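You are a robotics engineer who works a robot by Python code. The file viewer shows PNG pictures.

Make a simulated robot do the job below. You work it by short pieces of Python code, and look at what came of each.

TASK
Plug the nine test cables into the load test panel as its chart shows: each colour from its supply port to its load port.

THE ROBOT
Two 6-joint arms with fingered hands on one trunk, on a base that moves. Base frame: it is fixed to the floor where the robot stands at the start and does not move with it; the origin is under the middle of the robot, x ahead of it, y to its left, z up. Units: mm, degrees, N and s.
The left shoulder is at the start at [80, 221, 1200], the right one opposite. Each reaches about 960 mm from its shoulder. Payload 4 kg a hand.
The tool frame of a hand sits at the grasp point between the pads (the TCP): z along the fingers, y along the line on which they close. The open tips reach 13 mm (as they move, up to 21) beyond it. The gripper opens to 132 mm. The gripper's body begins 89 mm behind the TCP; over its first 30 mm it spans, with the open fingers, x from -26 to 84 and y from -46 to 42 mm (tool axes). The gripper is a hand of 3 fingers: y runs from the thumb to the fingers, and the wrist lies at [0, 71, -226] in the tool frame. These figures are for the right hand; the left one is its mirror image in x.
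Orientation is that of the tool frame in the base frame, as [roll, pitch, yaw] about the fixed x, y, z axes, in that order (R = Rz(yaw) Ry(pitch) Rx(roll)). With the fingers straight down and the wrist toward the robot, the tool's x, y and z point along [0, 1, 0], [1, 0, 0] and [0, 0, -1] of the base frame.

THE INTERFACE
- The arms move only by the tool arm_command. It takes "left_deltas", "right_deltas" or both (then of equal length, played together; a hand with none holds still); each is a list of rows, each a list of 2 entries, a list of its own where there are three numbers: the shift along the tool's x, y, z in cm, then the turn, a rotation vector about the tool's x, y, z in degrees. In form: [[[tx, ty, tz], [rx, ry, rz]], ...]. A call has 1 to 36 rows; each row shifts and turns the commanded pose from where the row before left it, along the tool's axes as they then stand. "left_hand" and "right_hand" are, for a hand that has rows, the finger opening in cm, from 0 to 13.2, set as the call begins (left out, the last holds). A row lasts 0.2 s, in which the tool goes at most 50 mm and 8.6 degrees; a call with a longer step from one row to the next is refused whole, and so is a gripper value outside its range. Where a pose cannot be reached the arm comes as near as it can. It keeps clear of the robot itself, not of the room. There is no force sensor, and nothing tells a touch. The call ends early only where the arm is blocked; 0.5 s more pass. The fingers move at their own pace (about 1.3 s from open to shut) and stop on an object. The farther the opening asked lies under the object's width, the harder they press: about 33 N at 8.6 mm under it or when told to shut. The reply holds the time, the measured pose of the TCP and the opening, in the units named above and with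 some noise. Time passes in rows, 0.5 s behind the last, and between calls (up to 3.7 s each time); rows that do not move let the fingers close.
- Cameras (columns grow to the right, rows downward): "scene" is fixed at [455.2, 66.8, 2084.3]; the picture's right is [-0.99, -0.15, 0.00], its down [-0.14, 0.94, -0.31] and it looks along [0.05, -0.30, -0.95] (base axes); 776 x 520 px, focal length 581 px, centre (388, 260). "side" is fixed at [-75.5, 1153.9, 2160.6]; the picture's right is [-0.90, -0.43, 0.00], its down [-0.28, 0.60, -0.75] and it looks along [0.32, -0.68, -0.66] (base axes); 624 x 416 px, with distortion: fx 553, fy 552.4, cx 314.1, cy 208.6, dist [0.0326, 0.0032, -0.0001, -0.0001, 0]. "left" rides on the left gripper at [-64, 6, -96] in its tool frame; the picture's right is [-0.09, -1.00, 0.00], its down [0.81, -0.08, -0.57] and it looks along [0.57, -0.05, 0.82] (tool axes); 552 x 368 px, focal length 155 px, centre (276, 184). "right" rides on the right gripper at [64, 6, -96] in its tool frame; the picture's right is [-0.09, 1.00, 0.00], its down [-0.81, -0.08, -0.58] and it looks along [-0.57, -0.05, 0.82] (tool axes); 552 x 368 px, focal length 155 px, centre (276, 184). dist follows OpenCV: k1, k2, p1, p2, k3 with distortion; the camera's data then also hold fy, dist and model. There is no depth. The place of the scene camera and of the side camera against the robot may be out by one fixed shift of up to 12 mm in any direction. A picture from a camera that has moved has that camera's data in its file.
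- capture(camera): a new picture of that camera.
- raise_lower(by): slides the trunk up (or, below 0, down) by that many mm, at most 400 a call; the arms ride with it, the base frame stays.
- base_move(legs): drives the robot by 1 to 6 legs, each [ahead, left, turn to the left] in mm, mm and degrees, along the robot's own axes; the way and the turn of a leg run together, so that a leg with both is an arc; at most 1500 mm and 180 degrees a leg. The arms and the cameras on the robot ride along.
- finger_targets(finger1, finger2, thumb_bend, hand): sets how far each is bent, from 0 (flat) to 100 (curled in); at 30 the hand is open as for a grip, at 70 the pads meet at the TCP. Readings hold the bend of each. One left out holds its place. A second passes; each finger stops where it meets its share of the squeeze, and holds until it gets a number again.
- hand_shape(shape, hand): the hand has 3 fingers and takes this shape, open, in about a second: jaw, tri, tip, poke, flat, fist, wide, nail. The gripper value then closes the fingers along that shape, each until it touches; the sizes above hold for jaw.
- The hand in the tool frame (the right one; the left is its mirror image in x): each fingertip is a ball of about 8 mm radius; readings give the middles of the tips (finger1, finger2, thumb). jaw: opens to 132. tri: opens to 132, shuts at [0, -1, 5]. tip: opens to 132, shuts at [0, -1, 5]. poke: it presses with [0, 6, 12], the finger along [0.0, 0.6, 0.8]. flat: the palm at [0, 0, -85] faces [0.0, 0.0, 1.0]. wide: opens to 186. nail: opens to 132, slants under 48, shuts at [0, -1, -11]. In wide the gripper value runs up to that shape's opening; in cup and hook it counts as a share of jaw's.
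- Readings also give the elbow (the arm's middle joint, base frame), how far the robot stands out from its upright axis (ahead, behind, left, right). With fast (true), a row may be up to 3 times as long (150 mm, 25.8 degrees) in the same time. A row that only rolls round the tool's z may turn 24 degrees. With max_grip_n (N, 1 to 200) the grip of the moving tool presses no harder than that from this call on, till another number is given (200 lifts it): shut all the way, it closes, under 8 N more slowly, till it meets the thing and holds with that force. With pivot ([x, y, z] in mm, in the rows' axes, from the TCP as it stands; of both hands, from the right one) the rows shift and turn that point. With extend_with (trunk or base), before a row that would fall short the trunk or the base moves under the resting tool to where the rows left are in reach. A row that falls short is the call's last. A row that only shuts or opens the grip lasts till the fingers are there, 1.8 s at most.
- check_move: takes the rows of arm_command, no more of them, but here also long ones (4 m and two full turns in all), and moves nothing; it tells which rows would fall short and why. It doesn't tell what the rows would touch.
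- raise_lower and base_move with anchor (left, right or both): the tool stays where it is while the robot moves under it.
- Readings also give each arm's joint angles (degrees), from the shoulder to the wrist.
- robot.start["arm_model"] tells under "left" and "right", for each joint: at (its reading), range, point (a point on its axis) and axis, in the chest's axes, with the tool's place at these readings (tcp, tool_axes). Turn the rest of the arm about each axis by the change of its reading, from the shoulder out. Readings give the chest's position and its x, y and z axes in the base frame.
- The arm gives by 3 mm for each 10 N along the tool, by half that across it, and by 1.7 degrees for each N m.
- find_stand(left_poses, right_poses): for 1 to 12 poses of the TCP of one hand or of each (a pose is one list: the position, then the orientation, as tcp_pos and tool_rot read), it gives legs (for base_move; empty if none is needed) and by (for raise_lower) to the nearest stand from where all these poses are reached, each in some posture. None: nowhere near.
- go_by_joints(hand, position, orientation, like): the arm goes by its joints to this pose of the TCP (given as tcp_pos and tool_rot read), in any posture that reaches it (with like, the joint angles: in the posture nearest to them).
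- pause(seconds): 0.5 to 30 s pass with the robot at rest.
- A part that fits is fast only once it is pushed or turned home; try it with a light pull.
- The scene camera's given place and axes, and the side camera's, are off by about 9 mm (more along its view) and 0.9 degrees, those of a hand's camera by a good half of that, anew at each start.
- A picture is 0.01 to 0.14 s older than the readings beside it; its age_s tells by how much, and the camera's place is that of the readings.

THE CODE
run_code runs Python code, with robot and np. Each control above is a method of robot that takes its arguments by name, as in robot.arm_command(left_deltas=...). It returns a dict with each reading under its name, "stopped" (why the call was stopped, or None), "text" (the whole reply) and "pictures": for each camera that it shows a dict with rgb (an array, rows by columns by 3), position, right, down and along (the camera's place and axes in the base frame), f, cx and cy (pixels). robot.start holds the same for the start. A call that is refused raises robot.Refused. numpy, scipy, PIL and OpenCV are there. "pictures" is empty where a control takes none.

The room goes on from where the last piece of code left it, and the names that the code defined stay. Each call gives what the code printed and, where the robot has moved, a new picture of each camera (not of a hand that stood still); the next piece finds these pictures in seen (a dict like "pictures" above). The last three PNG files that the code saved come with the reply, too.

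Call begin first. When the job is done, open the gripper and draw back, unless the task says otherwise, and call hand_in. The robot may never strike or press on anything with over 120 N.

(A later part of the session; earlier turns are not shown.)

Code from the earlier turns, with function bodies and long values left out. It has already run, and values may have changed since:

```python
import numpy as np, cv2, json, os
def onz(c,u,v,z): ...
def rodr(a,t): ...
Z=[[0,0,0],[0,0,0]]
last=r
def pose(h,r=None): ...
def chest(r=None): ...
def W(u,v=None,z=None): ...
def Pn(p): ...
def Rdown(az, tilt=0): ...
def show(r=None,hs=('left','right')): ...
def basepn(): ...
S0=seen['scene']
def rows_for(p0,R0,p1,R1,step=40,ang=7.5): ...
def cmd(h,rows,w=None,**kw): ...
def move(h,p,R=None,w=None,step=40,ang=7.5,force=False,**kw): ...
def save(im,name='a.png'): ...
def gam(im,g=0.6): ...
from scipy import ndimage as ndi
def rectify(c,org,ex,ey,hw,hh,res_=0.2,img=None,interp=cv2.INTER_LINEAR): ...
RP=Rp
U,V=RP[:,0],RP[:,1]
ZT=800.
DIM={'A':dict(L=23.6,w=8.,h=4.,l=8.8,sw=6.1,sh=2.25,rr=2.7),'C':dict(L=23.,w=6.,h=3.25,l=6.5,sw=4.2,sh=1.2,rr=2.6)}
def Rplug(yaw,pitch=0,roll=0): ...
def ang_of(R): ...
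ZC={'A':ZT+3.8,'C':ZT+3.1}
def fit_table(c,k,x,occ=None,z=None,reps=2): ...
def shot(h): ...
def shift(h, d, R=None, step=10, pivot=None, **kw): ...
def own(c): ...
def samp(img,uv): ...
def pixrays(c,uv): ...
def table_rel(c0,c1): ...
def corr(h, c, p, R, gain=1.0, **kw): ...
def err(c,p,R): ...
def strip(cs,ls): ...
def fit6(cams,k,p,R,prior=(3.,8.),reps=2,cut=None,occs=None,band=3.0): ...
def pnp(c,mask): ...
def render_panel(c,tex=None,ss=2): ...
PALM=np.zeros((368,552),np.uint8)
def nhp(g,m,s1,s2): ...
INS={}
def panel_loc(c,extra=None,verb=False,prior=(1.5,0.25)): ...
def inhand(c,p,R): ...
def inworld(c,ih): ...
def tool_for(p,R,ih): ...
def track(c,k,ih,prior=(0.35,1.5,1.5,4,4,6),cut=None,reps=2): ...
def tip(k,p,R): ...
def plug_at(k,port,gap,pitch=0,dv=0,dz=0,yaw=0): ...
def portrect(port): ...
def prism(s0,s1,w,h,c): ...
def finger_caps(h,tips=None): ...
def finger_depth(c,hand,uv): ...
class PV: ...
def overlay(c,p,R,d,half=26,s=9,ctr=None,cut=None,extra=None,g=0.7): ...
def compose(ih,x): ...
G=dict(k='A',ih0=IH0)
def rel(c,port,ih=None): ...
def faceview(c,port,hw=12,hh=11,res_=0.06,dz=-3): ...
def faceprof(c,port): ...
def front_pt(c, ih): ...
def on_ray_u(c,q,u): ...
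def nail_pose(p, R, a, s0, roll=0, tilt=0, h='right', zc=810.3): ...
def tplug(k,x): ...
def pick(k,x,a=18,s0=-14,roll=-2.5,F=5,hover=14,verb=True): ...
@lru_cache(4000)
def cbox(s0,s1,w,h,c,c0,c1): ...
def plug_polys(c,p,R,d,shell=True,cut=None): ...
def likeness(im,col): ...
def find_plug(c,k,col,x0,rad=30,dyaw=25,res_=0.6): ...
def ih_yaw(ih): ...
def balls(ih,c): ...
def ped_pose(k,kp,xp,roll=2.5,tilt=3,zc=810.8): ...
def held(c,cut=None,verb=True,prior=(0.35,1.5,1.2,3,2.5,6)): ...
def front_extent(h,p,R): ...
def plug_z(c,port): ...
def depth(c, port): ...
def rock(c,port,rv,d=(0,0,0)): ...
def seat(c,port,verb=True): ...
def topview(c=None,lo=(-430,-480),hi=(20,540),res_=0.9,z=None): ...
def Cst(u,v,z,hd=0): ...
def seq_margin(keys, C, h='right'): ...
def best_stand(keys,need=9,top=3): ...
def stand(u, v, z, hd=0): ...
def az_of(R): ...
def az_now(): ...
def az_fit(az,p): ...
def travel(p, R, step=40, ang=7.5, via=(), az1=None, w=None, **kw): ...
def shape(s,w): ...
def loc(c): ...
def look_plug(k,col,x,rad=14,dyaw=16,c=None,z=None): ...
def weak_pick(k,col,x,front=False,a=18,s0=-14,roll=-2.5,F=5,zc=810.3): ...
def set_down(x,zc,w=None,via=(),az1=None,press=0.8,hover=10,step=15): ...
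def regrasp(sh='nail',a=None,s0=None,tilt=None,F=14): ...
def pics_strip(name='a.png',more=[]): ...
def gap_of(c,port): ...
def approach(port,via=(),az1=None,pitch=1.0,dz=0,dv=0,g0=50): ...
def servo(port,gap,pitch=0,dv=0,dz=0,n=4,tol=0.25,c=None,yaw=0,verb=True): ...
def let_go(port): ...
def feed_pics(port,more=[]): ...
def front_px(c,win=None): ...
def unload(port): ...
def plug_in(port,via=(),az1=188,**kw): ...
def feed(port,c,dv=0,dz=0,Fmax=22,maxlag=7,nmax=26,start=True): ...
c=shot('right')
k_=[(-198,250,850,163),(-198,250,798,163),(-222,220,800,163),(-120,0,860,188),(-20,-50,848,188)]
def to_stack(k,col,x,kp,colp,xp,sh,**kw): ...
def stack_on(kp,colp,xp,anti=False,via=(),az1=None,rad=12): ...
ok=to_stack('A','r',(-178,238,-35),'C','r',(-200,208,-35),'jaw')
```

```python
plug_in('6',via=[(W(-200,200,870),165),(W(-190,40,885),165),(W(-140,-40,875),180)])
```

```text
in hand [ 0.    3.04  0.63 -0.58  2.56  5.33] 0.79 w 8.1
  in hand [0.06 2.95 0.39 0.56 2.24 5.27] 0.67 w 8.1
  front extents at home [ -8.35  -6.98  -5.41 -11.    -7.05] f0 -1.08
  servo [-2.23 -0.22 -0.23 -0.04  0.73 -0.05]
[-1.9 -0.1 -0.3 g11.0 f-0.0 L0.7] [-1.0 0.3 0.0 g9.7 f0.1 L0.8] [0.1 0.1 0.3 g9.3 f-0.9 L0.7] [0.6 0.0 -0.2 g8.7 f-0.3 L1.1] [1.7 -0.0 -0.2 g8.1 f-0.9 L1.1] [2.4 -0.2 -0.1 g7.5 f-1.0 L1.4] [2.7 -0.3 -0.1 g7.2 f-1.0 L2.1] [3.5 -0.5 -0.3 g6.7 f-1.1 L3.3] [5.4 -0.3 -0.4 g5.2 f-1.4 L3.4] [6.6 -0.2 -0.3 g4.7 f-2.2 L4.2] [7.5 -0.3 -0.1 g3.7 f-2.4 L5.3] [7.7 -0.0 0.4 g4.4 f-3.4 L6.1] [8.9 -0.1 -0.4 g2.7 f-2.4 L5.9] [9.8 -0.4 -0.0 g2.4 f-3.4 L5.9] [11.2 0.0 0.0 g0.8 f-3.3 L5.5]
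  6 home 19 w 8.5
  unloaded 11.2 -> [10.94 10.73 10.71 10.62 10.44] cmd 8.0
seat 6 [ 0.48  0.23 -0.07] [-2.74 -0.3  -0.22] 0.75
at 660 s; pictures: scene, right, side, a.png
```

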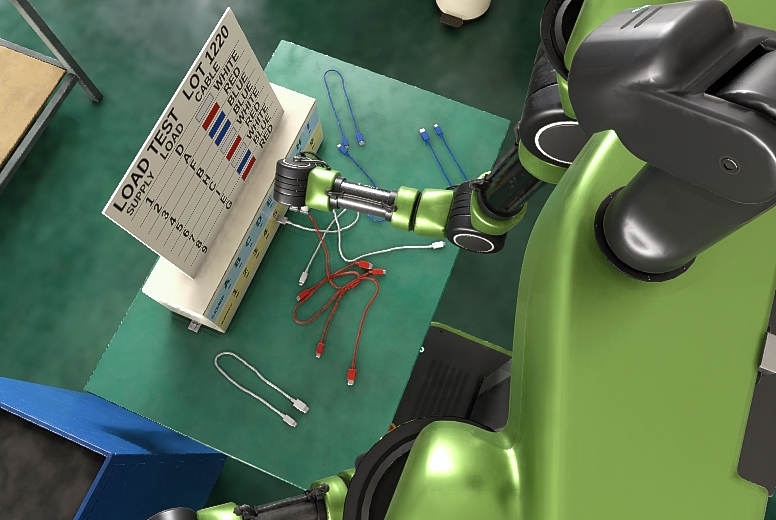

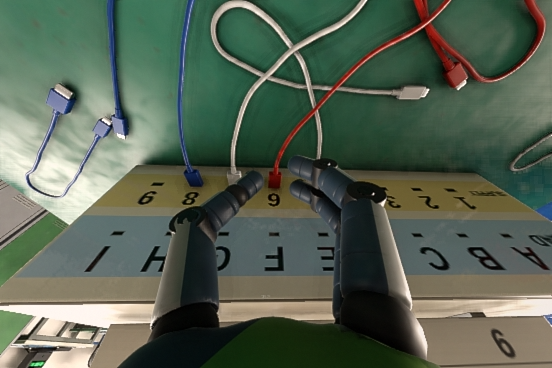

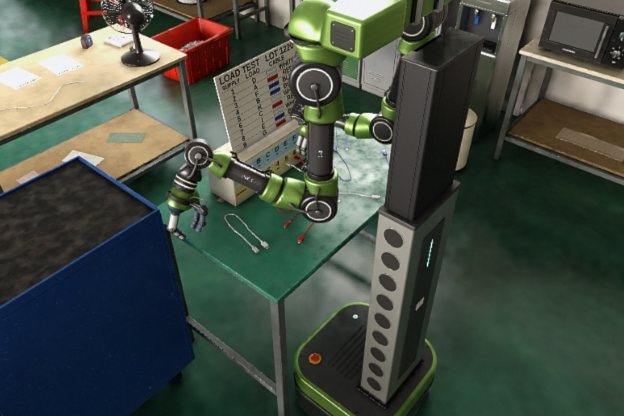

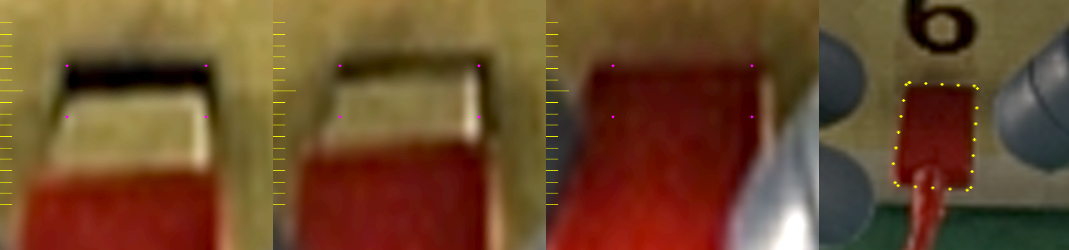

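```python
move('right',W(-120,0,900),Rdown(190)); move('right',W(-135,110,880),Rdown(190))
c=loc(shot('right')); save(topview(c,lo=(-330,-60),hi=(-90,330),res_=0.35)); cred=c
```

```text
at 663 s; pictures: scene, right, side, a.png
```

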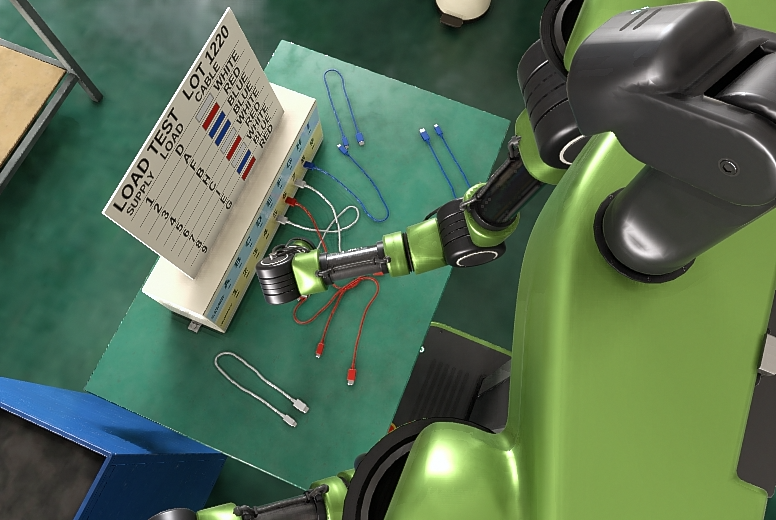

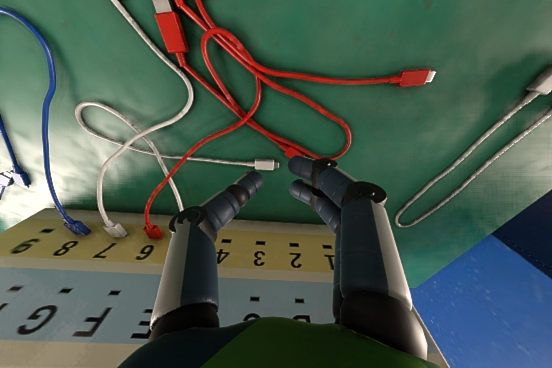

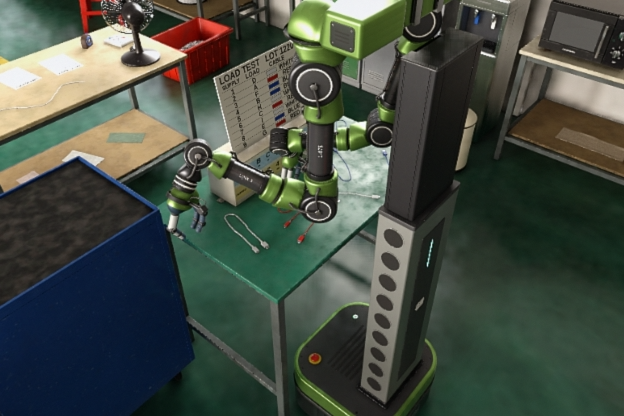

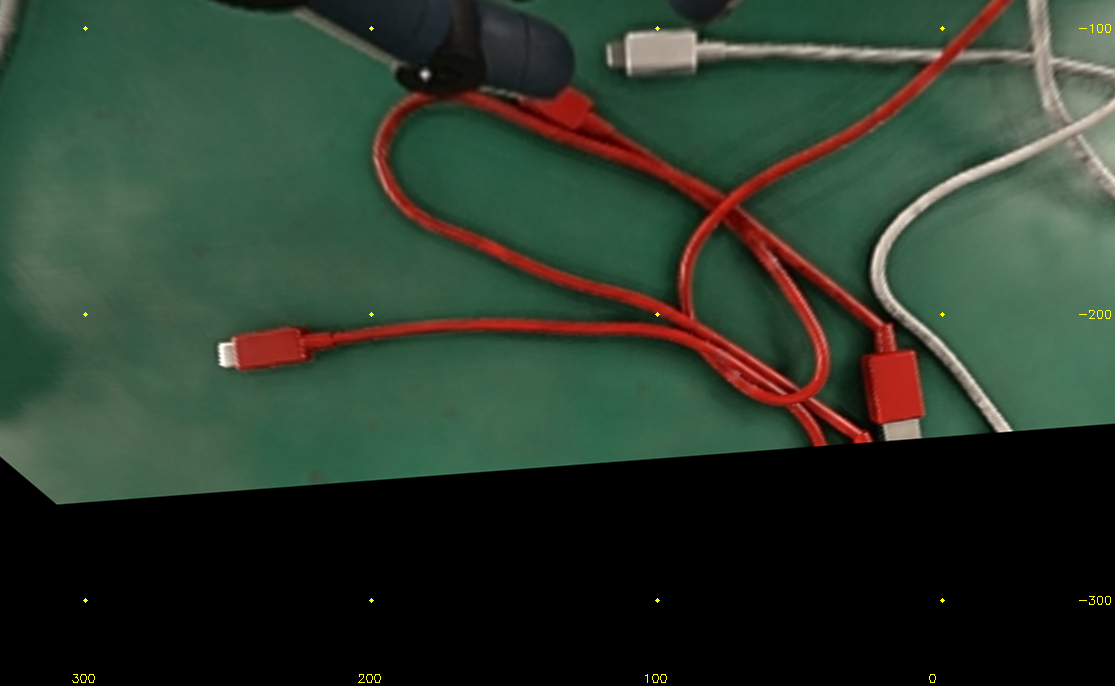

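```python
move('right',W(-165,75,850),Rdown(190),w=60)
c=loc(shot('right')); cred=c; save(topview(c,lo=(-285,-30),hi=(-115,190),res_=0.22))
move('right',W(-200,170,900),Rdown(200)); c=shot('right'); save(topview(c,lo=(-400,-120),hi=(-150,380),res_=0.6),'b.png')
```

```text
at 665 s; pictures: scene, right, side, a.png, b.png
```

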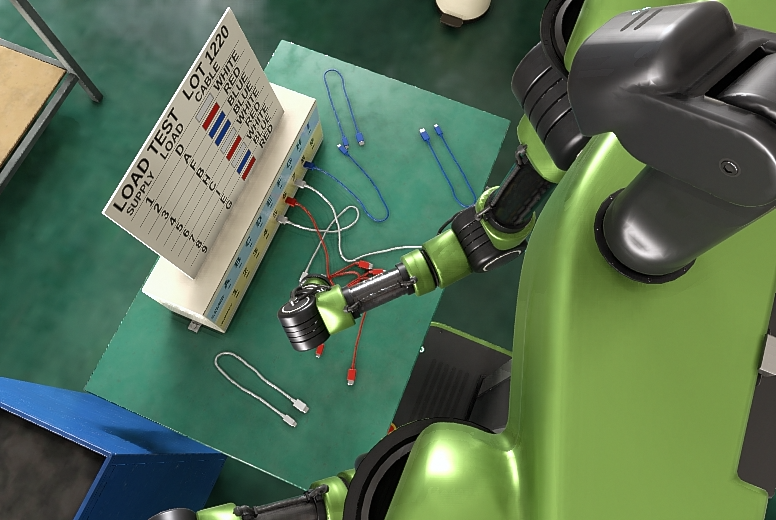

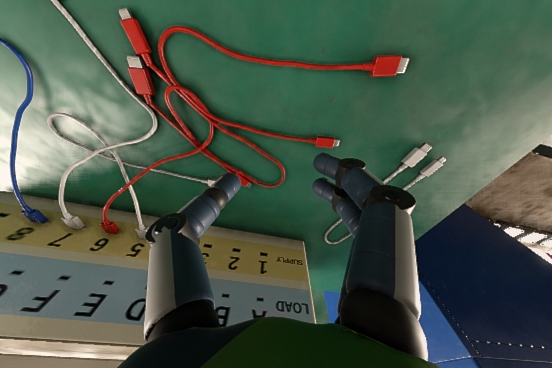

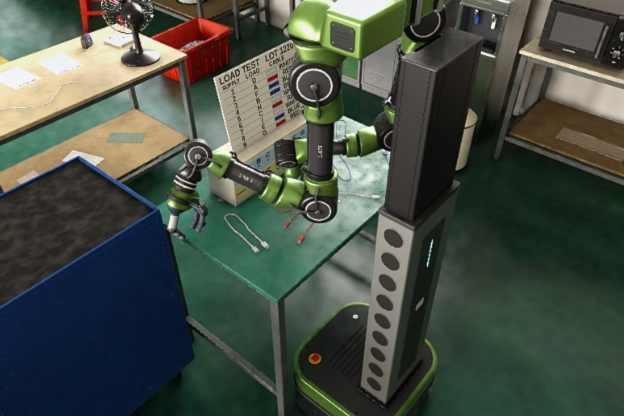

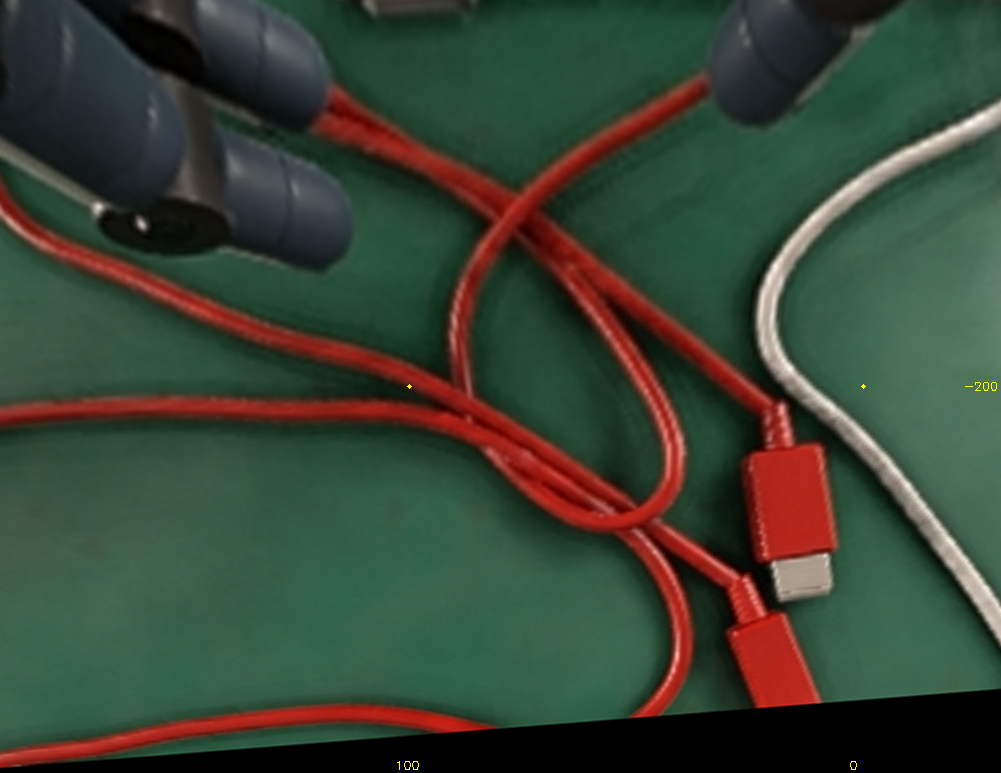

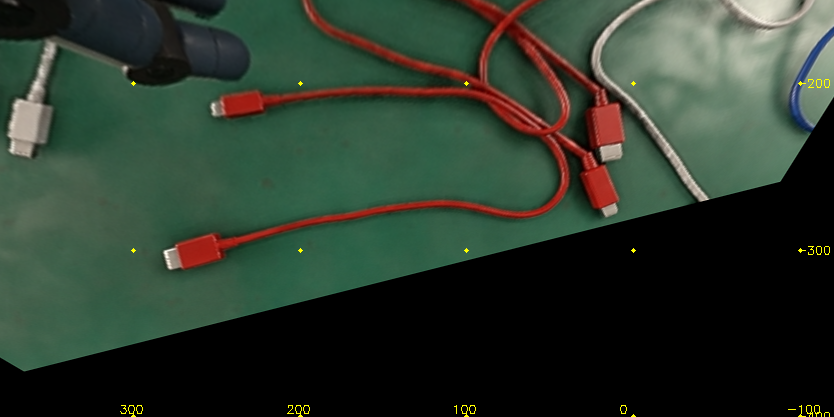

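```python
def survey(pts,lo=(-430,-480),hi=(20,540),res_=0.9):
    acc=0;ws=0; cs=[]
    for u,v,z,az in pts:
        travel(W(u,v,z),Rdown(az),az1=az); c=shot('right'); cs.append(c)
        org=W((lo[0]+hi[0])/2,(lo[1]+hi[1])/2,ZT+4); hw,hh=(hi[1]-lo[1])/2,(hi[0]-lo[0])/2
        im,X,Y,uv=rectify(c,org,-V,-U,hw,hh,res_,interp=cv2.INTER_CUBIC); ok=(1-ndi.binary_dilation(own(c)|PALM,iterations=6)).astype(np.float32)
        Pw=org-X[...,None]*V-Y[...,None]*U; m=(cv2.remap(ok,uv[...,0],uv[...,1],cv2.INTER_LINEAR)>0.99)&((Pw-c['position'])@c['along']>15)
        w=m*np.clip(ndi.distance_transform_edt(m)/15,0,1)/(np.linalg.norm(Pw-c['position'],axis=-1)/200)**14; acc=acc+w[...,None]*im; ws=ws+w
    im=np.ascontiguousarray((acc/np.maximum(ws,1e-30)[...,None]).astype(np.uint8))
    for v in range(-500,600,100):
        for u in range(-400,100,100):
            x,y=int((hi[1]-v)/res_),int((hi[0]-u)/res_); cv2.circle(im,(x,y),2,(255,255,0),-1)
            if u==-400: cv2.putText(im,str(v),(x-14,im.shape[0]-4),0,0.4,(255,255,0),1)
            if v==-400: cv2.putText(im,str(u),(im.shape[1]-38,y+4),0,0.4,(255,255,0),1)
    return im
save(survey([(-170,230,960,205),(-130,60,950,200),(-130,-120,950,190),(-150,-280,950,180)]))
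```

```text
at 671 s; pictures: scene, right, side, a.png
```

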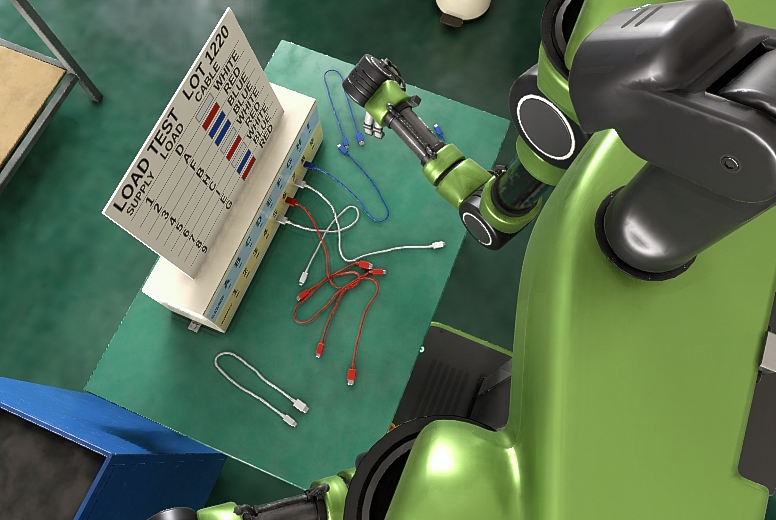

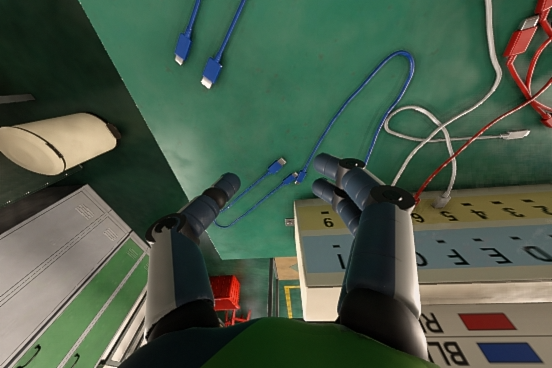

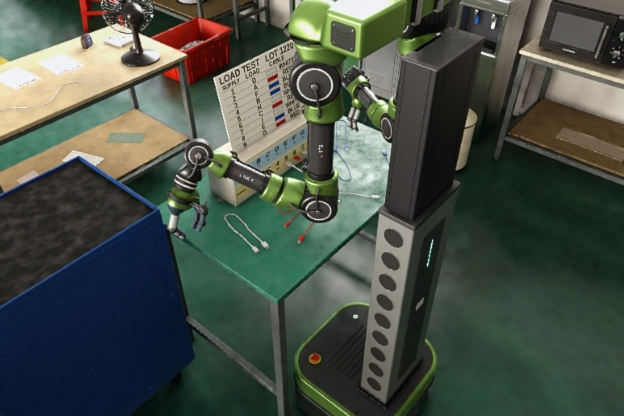

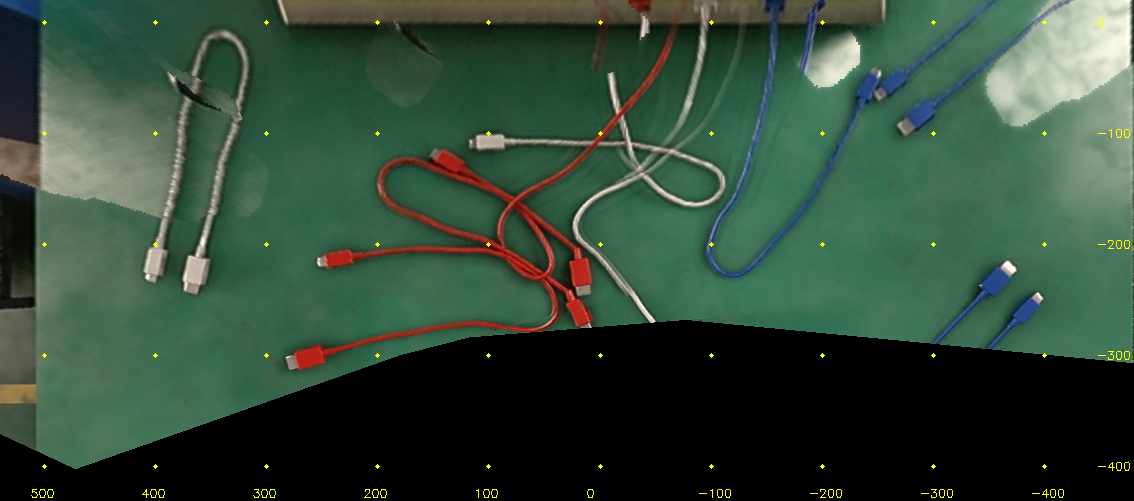

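```python
def sc(px,py): return (Pn(onz(S0,px,py,805))-[5,16,0])[:2]
print(sc(441,244.3),sc(431,245.7))
def lowturn(u,v,az,z=836):
    shape('nail',32); p0=pose('right')[0]; travel(W(u,v,z),Rdown(az),via=[(W(u,v,max(p0[2],z)),az_now()),(W(u,v,z),az_now())],az1=az)
print(seq_margin([(-330,-130,836,180),(-330,-130,836,40),(-370,-90,798,40),(-290,-170,815,75)],chest()))
move('right',W(-300,-150,930),Rdown(180)); lowturn(-330,-130,40)
ok=weak_pick('C','w',(-378,-82,195)); print(ok); pics_strip()
```

```text
[-367.7  -100.73] [-347.56  -88.3 ]
0.4025780394577225
Traceback (most recent call last):
  File "code89", line 7, in <module>
    move('right',W(-300,-150,930),Rdown(180)); lowturn(-330,-130,40)
                                               ~~~~~~~^^^^^^^^^^^^^^
  File "code89", line 5, in lowturn
    shape('nail',32); p0=pose('right')[0]; travel(W(u,v,z),Rdown(az),via=[(W(u,v,max(p0[2],z)),az_now()),(W(u,v,z),az_now())],az1=az)
                                           ~~~~~~^^^^^^^^^^^^^^^^^^^^^^^^^^^^^^^^^^^^^^^^^^^^^^^^^^^^^^^^^^^^^^^^^^^^^^^^^^^^^^^^^^^^
  File "code73", line 52, in travel
    if worst<1 or gap<-3: raise RuntimeError(f'travel: joint margin {worst:.1f}, clearance {gap:.0f}, az {a0:.0f}->{a1:.0f}, q={q}')
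                          ^^^^^^^^^^^^^^^^^^^^^^^^^^^^^^^^^^^^^^^^^^^^^^^^^^^^^^^^^^^^^^^^^^^^^^^^^^^^^^^^^^^^^^^^^^^^^^^^^^^^^^^^^^
RuntimeError: travel: joint margin 0.2, clearance 217, az 180->40, q=[  35.23  -15.95    0.     90.57   10.05 -113.5    15.29]
at 677 s; pictures: scene, right, side
```

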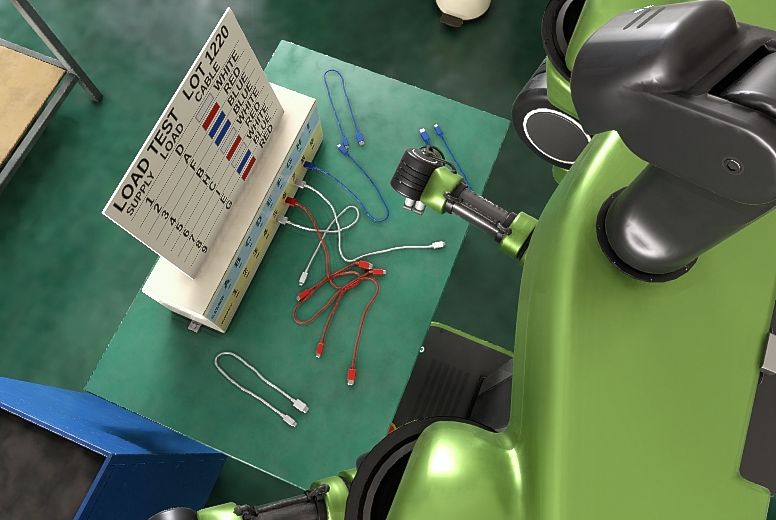

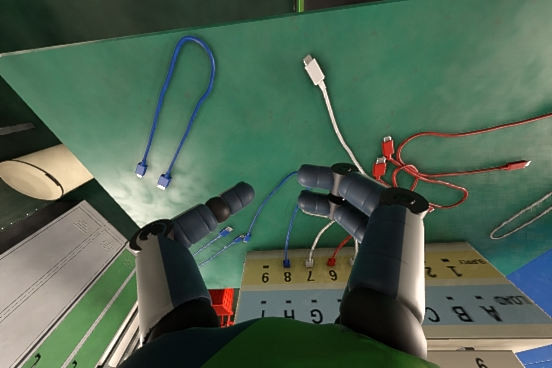

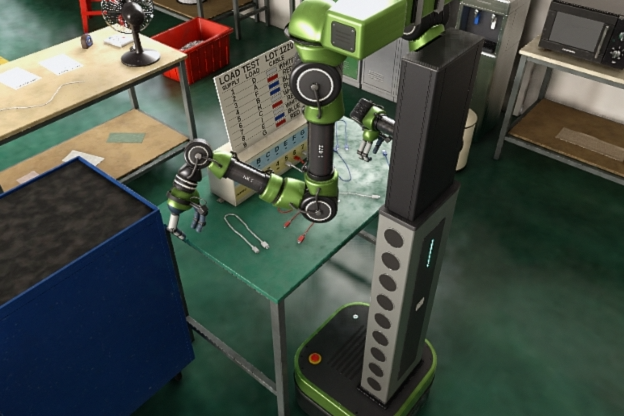

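```python
c=shot('right'); c,x,s_,e=look_plug('C','w',(-365,-100,205),rad=30,dyaw=30,c=c); print(x,s_,e)
stand(-525,70,1586); print(basepn(),last['chest position'])
lowturn(-330,-130,45,z=830)
ok=weak_pick('C','w',x); print(ok); pics_strip()
```

```text
[-376.28 -102.35  214.58] 1.2376505 0.5556027125886325
(array([-525.72,   75.59]), np.float64(-0.19073634504051107)) [283.5, -202.4, 1586.3]
pick [-376.36 -103.89  215.97] sc 1.27 z 0.5 [-0.23  0.22  0.66] w 5.7 6.3 fit [-0.21  0.06 -0.45 -1.29 -1.19  5.1 ] 0.73
True
at 695 s; pictures: scene, right, left, side, a.png
```

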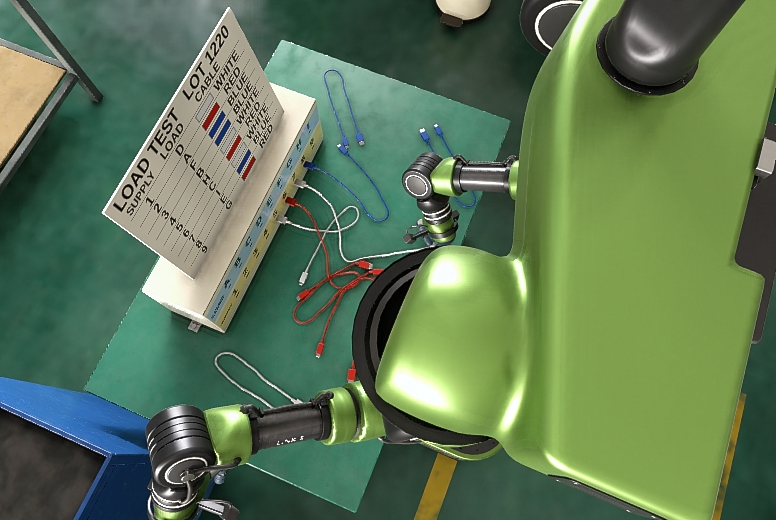

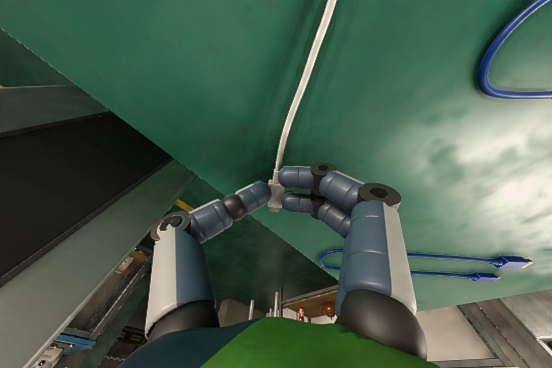

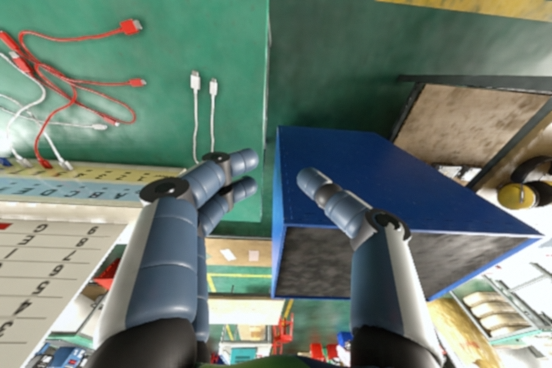

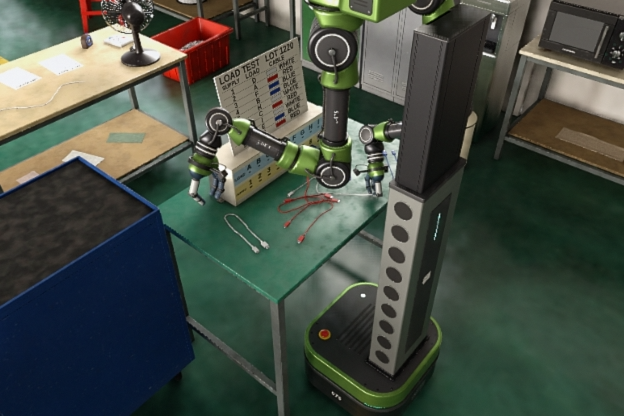

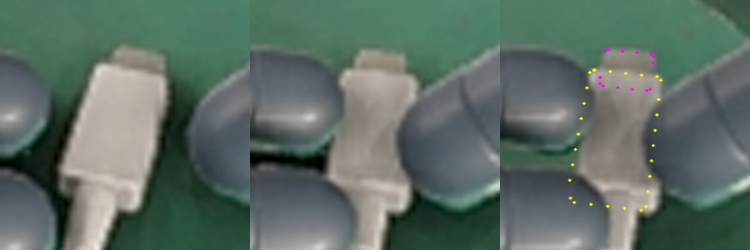

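```python
import inspect
names=[n for n,v in globals().items() if callable(v) and hasattr(v,'__code__')]
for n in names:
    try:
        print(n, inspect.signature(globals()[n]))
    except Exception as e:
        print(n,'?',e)
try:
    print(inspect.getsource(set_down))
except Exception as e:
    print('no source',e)
print(G)
print(INS, ZC, DIM)
show()
```

```text
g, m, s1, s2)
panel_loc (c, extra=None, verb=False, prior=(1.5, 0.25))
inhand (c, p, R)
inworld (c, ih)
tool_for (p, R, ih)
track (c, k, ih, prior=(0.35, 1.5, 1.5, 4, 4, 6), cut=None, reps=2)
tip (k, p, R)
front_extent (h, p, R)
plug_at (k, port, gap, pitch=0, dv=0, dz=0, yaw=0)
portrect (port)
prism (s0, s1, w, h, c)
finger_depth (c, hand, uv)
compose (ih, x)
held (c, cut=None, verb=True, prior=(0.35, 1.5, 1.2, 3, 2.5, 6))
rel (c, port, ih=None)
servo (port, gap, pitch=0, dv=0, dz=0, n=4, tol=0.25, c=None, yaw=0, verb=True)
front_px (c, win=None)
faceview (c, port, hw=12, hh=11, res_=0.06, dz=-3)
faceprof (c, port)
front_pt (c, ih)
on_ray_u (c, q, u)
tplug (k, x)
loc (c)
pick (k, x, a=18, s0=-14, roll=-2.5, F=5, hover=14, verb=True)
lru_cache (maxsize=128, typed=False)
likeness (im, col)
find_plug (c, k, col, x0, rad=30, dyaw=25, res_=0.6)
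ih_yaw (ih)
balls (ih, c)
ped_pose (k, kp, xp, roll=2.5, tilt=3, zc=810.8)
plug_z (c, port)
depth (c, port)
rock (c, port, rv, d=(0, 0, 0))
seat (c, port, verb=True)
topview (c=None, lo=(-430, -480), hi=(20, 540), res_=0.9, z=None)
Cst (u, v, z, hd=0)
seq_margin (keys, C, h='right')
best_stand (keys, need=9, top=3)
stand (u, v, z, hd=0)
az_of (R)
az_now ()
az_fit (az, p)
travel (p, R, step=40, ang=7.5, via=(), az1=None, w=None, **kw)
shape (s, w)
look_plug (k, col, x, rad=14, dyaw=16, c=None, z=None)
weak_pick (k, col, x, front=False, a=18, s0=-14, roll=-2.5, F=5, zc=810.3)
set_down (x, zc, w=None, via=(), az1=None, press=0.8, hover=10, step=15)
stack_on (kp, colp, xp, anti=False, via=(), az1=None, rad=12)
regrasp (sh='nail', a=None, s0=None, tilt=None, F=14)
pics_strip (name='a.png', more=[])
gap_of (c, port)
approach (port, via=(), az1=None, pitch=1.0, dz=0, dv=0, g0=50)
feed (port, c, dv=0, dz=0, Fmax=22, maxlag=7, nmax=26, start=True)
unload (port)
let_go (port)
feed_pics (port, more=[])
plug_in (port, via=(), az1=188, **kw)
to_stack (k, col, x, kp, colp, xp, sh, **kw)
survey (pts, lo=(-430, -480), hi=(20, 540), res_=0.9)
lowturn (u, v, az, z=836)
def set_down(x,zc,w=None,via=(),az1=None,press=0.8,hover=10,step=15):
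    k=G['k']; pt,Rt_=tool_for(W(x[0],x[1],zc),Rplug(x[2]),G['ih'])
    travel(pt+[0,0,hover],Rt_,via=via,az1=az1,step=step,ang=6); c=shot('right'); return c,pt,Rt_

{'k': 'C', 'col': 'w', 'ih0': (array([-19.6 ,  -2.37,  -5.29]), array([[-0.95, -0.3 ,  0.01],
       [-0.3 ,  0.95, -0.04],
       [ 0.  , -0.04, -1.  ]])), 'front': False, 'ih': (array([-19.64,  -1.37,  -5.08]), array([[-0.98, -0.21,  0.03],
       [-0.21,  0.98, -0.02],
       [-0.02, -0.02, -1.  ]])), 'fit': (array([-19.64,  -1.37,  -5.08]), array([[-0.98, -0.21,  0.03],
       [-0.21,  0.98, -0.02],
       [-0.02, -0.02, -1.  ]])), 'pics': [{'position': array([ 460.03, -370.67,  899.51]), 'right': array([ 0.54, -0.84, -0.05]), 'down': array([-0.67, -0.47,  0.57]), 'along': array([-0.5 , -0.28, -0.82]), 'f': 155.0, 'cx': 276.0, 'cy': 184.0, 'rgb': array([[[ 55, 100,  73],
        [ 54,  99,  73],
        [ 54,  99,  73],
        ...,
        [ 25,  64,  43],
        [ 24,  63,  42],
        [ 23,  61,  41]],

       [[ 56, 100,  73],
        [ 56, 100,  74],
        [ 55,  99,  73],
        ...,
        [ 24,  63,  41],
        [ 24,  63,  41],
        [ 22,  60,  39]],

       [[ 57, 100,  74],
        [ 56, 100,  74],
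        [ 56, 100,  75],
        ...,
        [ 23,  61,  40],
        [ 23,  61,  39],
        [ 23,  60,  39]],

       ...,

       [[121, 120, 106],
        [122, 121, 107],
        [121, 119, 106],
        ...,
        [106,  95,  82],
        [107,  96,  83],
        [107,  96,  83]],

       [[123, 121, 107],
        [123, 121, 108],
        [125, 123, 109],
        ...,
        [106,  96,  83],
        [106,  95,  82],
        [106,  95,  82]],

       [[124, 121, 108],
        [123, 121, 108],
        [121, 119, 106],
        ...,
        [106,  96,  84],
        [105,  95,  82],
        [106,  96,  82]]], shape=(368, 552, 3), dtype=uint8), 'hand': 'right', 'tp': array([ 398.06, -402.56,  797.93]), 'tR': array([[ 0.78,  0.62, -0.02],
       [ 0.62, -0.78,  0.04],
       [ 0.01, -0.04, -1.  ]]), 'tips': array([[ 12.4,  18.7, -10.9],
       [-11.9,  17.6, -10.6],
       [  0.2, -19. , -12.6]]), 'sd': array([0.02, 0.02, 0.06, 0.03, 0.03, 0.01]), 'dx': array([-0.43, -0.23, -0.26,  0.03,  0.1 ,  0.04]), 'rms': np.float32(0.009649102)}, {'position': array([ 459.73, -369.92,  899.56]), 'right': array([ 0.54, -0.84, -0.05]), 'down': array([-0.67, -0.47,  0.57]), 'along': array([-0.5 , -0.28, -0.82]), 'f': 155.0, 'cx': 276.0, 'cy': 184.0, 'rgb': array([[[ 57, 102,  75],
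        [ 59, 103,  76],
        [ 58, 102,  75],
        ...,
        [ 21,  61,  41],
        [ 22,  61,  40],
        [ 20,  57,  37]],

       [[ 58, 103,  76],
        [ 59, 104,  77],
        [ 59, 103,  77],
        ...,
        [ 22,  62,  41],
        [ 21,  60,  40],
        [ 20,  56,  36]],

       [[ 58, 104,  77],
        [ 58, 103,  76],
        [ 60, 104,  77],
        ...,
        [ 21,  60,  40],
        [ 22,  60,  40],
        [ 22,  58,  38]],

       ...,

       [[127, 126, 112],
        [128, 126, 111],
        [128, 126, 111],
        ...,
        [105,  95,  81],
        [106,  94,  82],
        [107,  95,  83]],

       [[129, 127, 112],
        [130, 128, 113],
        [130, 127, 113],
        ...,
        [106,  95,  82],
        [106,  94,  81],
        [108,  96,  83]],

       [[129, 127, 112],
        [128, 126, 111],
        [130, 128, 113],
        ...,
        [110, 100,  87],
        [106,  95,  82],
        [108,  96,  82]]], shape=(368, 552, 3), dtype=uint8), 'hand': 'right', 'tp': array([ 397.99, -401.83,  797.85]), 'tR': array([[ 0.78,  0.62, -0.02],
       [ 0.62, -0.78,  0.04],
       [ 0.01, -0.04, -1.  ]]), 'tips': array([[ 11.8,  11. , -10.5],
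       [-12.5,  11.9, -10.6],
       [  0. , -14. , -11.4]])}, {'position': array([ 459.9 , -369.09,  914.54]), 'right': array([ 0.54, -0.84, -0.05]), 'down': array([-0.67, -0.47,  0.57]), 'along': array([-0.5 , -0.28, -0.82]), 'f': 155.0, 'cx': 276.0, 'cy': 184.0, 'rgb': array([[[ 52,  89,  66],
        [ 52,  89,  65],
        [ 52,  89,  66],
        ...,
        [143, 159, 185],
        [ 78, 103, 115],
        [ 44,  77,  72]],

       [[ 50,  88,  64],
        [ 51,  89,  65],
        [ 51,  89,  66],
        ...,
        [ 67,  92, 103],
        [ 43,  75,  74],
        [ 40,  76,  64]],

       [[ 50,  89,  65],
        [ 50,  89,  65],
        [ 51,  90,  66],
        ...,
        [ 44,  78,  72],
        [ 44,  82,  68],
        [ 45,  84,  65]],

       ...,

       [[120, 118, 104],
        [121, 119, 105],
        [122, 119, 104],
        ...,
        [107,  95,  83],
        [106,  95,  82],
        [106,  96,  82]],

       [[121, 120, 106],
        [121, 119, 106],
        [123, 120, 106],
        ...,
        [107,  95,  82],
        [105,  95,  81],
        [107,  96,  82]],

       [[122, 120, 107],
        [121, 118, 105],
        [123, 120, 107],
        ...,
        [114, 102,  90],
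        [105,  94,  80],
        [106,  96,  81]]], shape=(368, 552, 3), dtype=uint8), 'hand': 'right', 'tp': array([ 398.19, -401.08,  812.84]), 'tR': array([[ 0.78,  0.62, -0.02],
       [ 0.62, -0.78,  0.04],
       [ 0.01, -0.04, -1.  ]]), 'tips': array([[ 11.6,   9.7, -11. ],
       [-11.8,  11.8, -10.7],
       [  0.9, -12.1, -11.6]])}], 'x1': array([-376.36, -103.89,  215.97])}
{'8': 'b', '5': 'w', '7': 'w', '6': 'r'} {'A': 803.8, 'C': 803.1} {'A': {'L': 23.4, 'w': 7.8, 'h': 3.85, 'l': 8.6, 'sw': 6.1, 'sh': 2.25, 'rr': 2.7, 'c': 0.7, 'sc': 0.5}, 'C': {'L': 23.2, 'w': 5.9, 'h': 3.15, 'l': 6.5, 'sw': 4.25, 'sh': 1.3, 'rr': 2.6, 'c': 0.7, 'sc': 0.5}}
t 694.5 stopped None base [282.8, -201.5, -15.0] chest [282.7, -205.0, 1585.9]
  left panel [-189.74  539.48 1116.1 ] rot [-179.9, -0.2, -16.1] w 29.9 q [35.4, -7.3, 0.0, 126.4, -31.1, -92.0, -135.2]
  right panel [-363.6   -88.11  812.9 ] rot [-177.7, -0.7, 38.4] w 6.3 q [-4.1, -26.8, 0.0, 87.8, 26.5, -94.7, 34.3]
at 695 s; pictures: none, as the robot has not moved
```

```python
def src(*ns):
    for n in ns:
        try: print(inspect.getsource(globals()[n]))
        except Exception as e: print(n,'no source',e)
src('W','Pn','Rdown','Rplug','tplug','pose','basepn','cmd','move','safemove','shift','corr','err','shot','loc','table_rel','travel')
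```

```text
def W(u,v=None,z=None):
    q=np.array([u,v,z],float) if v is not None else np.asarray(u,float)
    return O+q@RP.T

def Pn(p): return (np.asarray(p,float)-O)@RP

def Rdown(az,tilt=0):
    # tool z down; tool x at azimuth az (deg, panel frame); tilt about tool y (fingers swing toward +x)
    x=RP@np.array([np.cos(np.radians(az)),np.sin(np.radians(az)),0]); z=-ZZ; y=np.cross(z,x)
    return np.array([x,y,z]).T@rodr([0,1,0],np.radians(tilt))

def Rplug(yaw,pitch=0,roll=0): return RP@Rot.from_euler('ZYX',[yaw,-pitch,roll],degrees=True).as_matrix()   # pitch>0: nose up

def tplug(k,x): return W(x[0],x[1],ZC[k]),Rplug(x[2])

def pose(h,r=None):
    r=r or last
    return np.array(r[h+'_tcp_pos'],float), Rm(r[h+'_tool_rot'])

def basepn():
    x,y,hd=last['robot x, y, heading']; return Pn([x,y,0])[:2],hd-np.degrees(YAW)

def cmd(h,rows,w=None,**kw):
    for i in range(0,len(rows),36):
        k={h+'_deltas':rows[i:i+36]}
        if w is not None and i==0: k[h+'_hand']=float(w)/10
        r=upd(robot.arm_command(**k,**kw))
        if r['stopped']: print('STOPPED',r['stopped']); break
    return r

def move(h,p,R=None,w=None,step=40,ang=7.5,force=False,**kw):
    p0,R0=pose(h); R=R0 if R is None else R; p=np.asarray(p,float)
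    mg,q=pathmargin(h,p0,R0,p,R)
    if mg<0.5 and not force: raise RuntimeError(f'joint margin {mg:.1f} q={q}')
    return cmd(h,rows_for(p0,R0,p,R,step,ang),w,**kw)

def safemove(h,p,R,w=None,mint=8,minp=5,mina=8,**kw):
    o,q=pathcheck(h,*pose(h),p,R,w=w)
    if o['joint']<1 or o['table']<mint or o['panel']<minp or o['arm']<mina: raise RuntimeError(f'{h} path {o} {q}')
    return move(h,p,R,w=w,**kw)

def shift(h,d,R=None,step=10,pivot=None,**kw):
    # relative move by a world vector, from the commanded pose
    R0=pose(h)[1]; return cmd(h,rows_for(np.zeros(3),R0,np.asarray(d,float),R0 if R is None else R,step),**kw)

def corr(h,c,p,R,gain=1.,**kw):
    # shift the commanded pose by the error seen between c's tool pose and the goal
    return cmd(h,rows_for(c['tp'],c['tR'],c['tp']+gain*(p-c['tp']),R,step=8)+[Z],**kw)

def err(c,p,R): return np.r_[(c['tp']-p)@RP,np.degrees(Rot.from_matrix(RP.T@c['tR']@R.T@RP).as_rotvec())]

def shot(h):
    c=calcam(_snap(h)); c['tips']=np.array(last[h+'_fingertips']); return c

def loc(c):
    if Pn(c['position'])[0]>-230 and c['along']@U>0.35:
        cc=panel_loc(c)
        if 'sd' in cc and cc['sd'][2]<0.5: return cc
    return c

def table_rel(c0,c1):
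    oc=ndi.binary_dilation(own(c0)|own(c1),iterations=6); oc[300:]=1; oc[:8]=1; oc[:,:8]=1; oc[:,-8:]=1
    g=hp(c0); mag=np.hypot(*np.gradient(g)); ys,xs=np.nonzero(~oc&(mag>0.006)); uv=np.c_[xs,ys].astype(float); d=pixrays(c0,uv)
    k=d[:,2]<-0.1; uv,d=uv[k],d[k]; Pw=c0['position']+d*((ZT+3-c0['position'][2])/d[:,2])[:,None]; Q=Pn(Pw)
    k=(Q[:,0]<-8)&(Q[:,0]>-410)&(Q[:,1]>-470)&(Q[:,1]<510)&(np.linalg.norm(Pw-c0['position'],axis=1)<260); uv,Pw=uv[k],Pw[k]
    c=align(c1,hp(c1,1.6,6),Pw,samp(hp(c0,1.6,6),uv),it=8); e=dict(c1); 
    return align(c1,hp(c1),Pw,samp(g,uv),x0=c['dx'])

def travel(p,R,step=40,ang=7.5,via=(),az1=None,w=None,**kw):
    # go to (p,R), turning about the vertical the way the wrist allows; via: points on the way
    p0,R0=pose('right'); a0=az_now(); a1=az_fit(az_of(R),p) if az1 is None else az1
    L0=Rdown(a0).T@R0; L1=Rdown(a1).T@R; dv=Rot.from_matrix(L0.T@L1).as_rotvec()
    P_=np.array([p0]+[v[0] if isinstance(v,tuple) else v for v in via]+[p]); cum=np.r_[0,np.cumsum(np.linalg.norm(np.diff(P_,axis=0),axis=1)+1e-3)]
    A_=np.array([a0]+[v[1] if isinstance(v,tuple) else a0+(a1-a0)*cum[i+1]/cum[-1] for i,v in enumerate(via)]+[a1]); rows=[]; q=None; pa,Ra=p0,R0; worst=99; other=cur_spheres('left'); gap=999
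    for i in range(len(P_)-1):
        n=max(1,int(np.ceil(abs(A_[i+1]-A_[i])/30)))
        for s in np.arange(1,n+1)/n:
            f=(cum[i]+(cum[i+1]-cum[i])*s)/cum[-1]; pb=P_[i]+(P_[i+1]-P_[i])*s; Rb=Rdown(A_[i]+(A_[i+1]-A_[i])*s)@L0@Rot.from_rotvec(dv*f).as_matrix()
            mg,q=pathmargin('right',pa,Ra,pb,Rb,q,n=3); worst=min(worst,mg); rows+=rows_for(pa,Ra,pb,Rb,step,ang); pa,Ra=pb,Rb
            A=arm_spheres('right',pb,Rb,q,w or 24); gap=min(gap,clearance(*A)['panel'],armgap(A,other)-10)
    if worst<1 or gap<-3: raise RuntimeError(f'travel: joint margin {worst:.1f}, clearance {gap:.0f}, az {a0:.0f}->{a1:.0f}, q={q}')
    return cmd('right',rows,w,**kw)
at 695 s; pictures: none, as the robot has not moved
```

```python
im=topview(); save(im,'a.png'); c=shot('right'); save(cv2.resize(gam(c['rgb'],0.8)[::-1,::-1].astype(np.uint8),None,fx=2,fy=2,interpolation=cv2.INTER_CUBIC),'b.png'); show()
```

```text
t 694.5 stopped None base [282.8, -201.5, -15.0] chest [282.7, -205.0, 1585.9]
  left panel [-189.74  539.48 1116.1 ] rot [-179.9, -0.2, -16.1] w 29.9 q [35.4, -7.3, 0.0, 126.4, -31.1, -92.0, -135.2]
  right panel [-363.6   -88.11  812.9 ] rot [-177.7, -0.7, 38.4] w 6.3 q [-4.1, -26.8, 0.0, 87.8, 26.5, -94.7, 34.3]
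at 695 s; pictures: a.png, b.png
```

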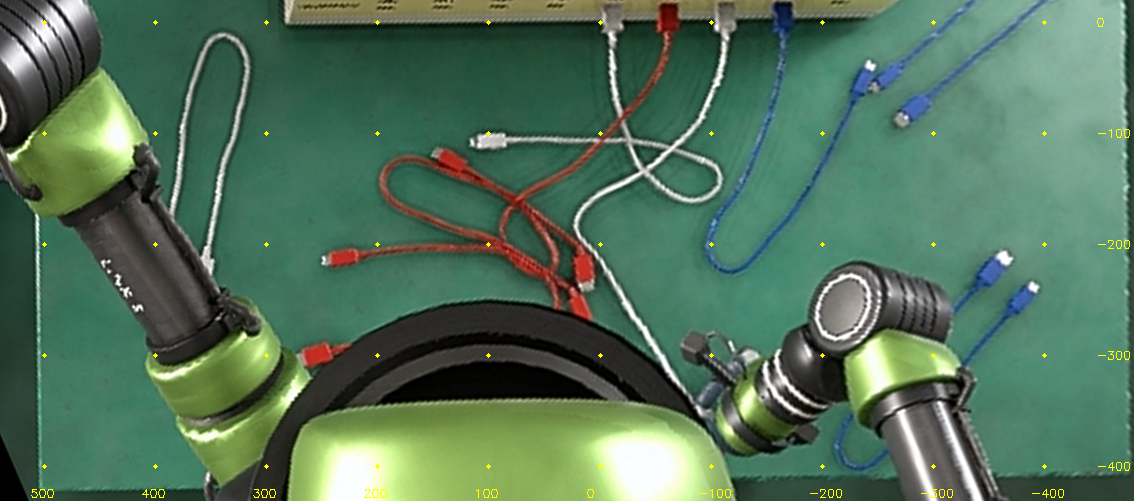

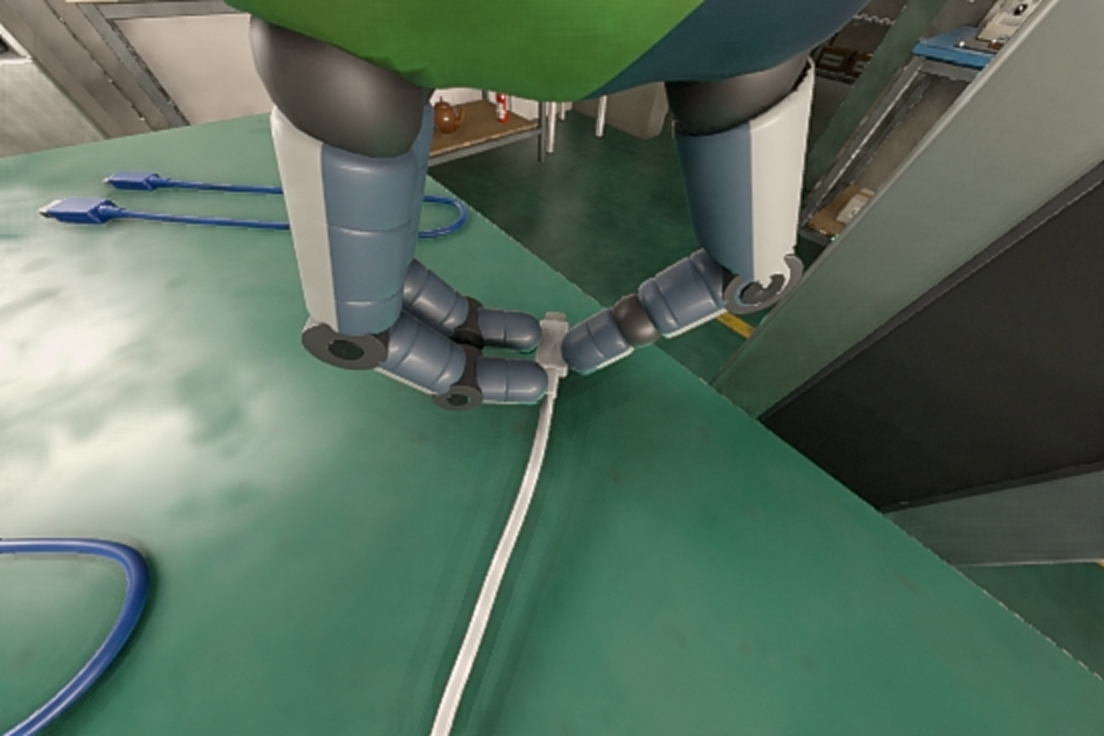

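```python
def lay(x,via=(),az1=None,zc=None,up=35):
    k=G['k']; zc=zc or ZC[k]; c,pt,Rt_=set_down(x,zc,via=via,az1=az1); c0=c
    corr('right',c,pt+[0,0,2],Rt_); c=table_rel(c0,shot('right')); corr('right',c,pt+[0,0,0.3],Rt_)
    cmd('right',[Z],w=22 if k=='A' else 19,max_grip_n=30); c=shot('right'); shift('right',[0,0,up]); c=shot('right')
    c,x1,s_,e=look_plug(k,G['col'],x,c=c); print('laid',x1,round(s_,2),round(e,2)); return x1
x_w2=lay(np.array([-300.,-185,242]),via=[W(-375,-140,816)])
save(topview(),'a.png')
```

```text
laid [-301.16 -183.98  240.23] 1.29 0.5
at 702 s; pictures: scene, right, side, a.png
```

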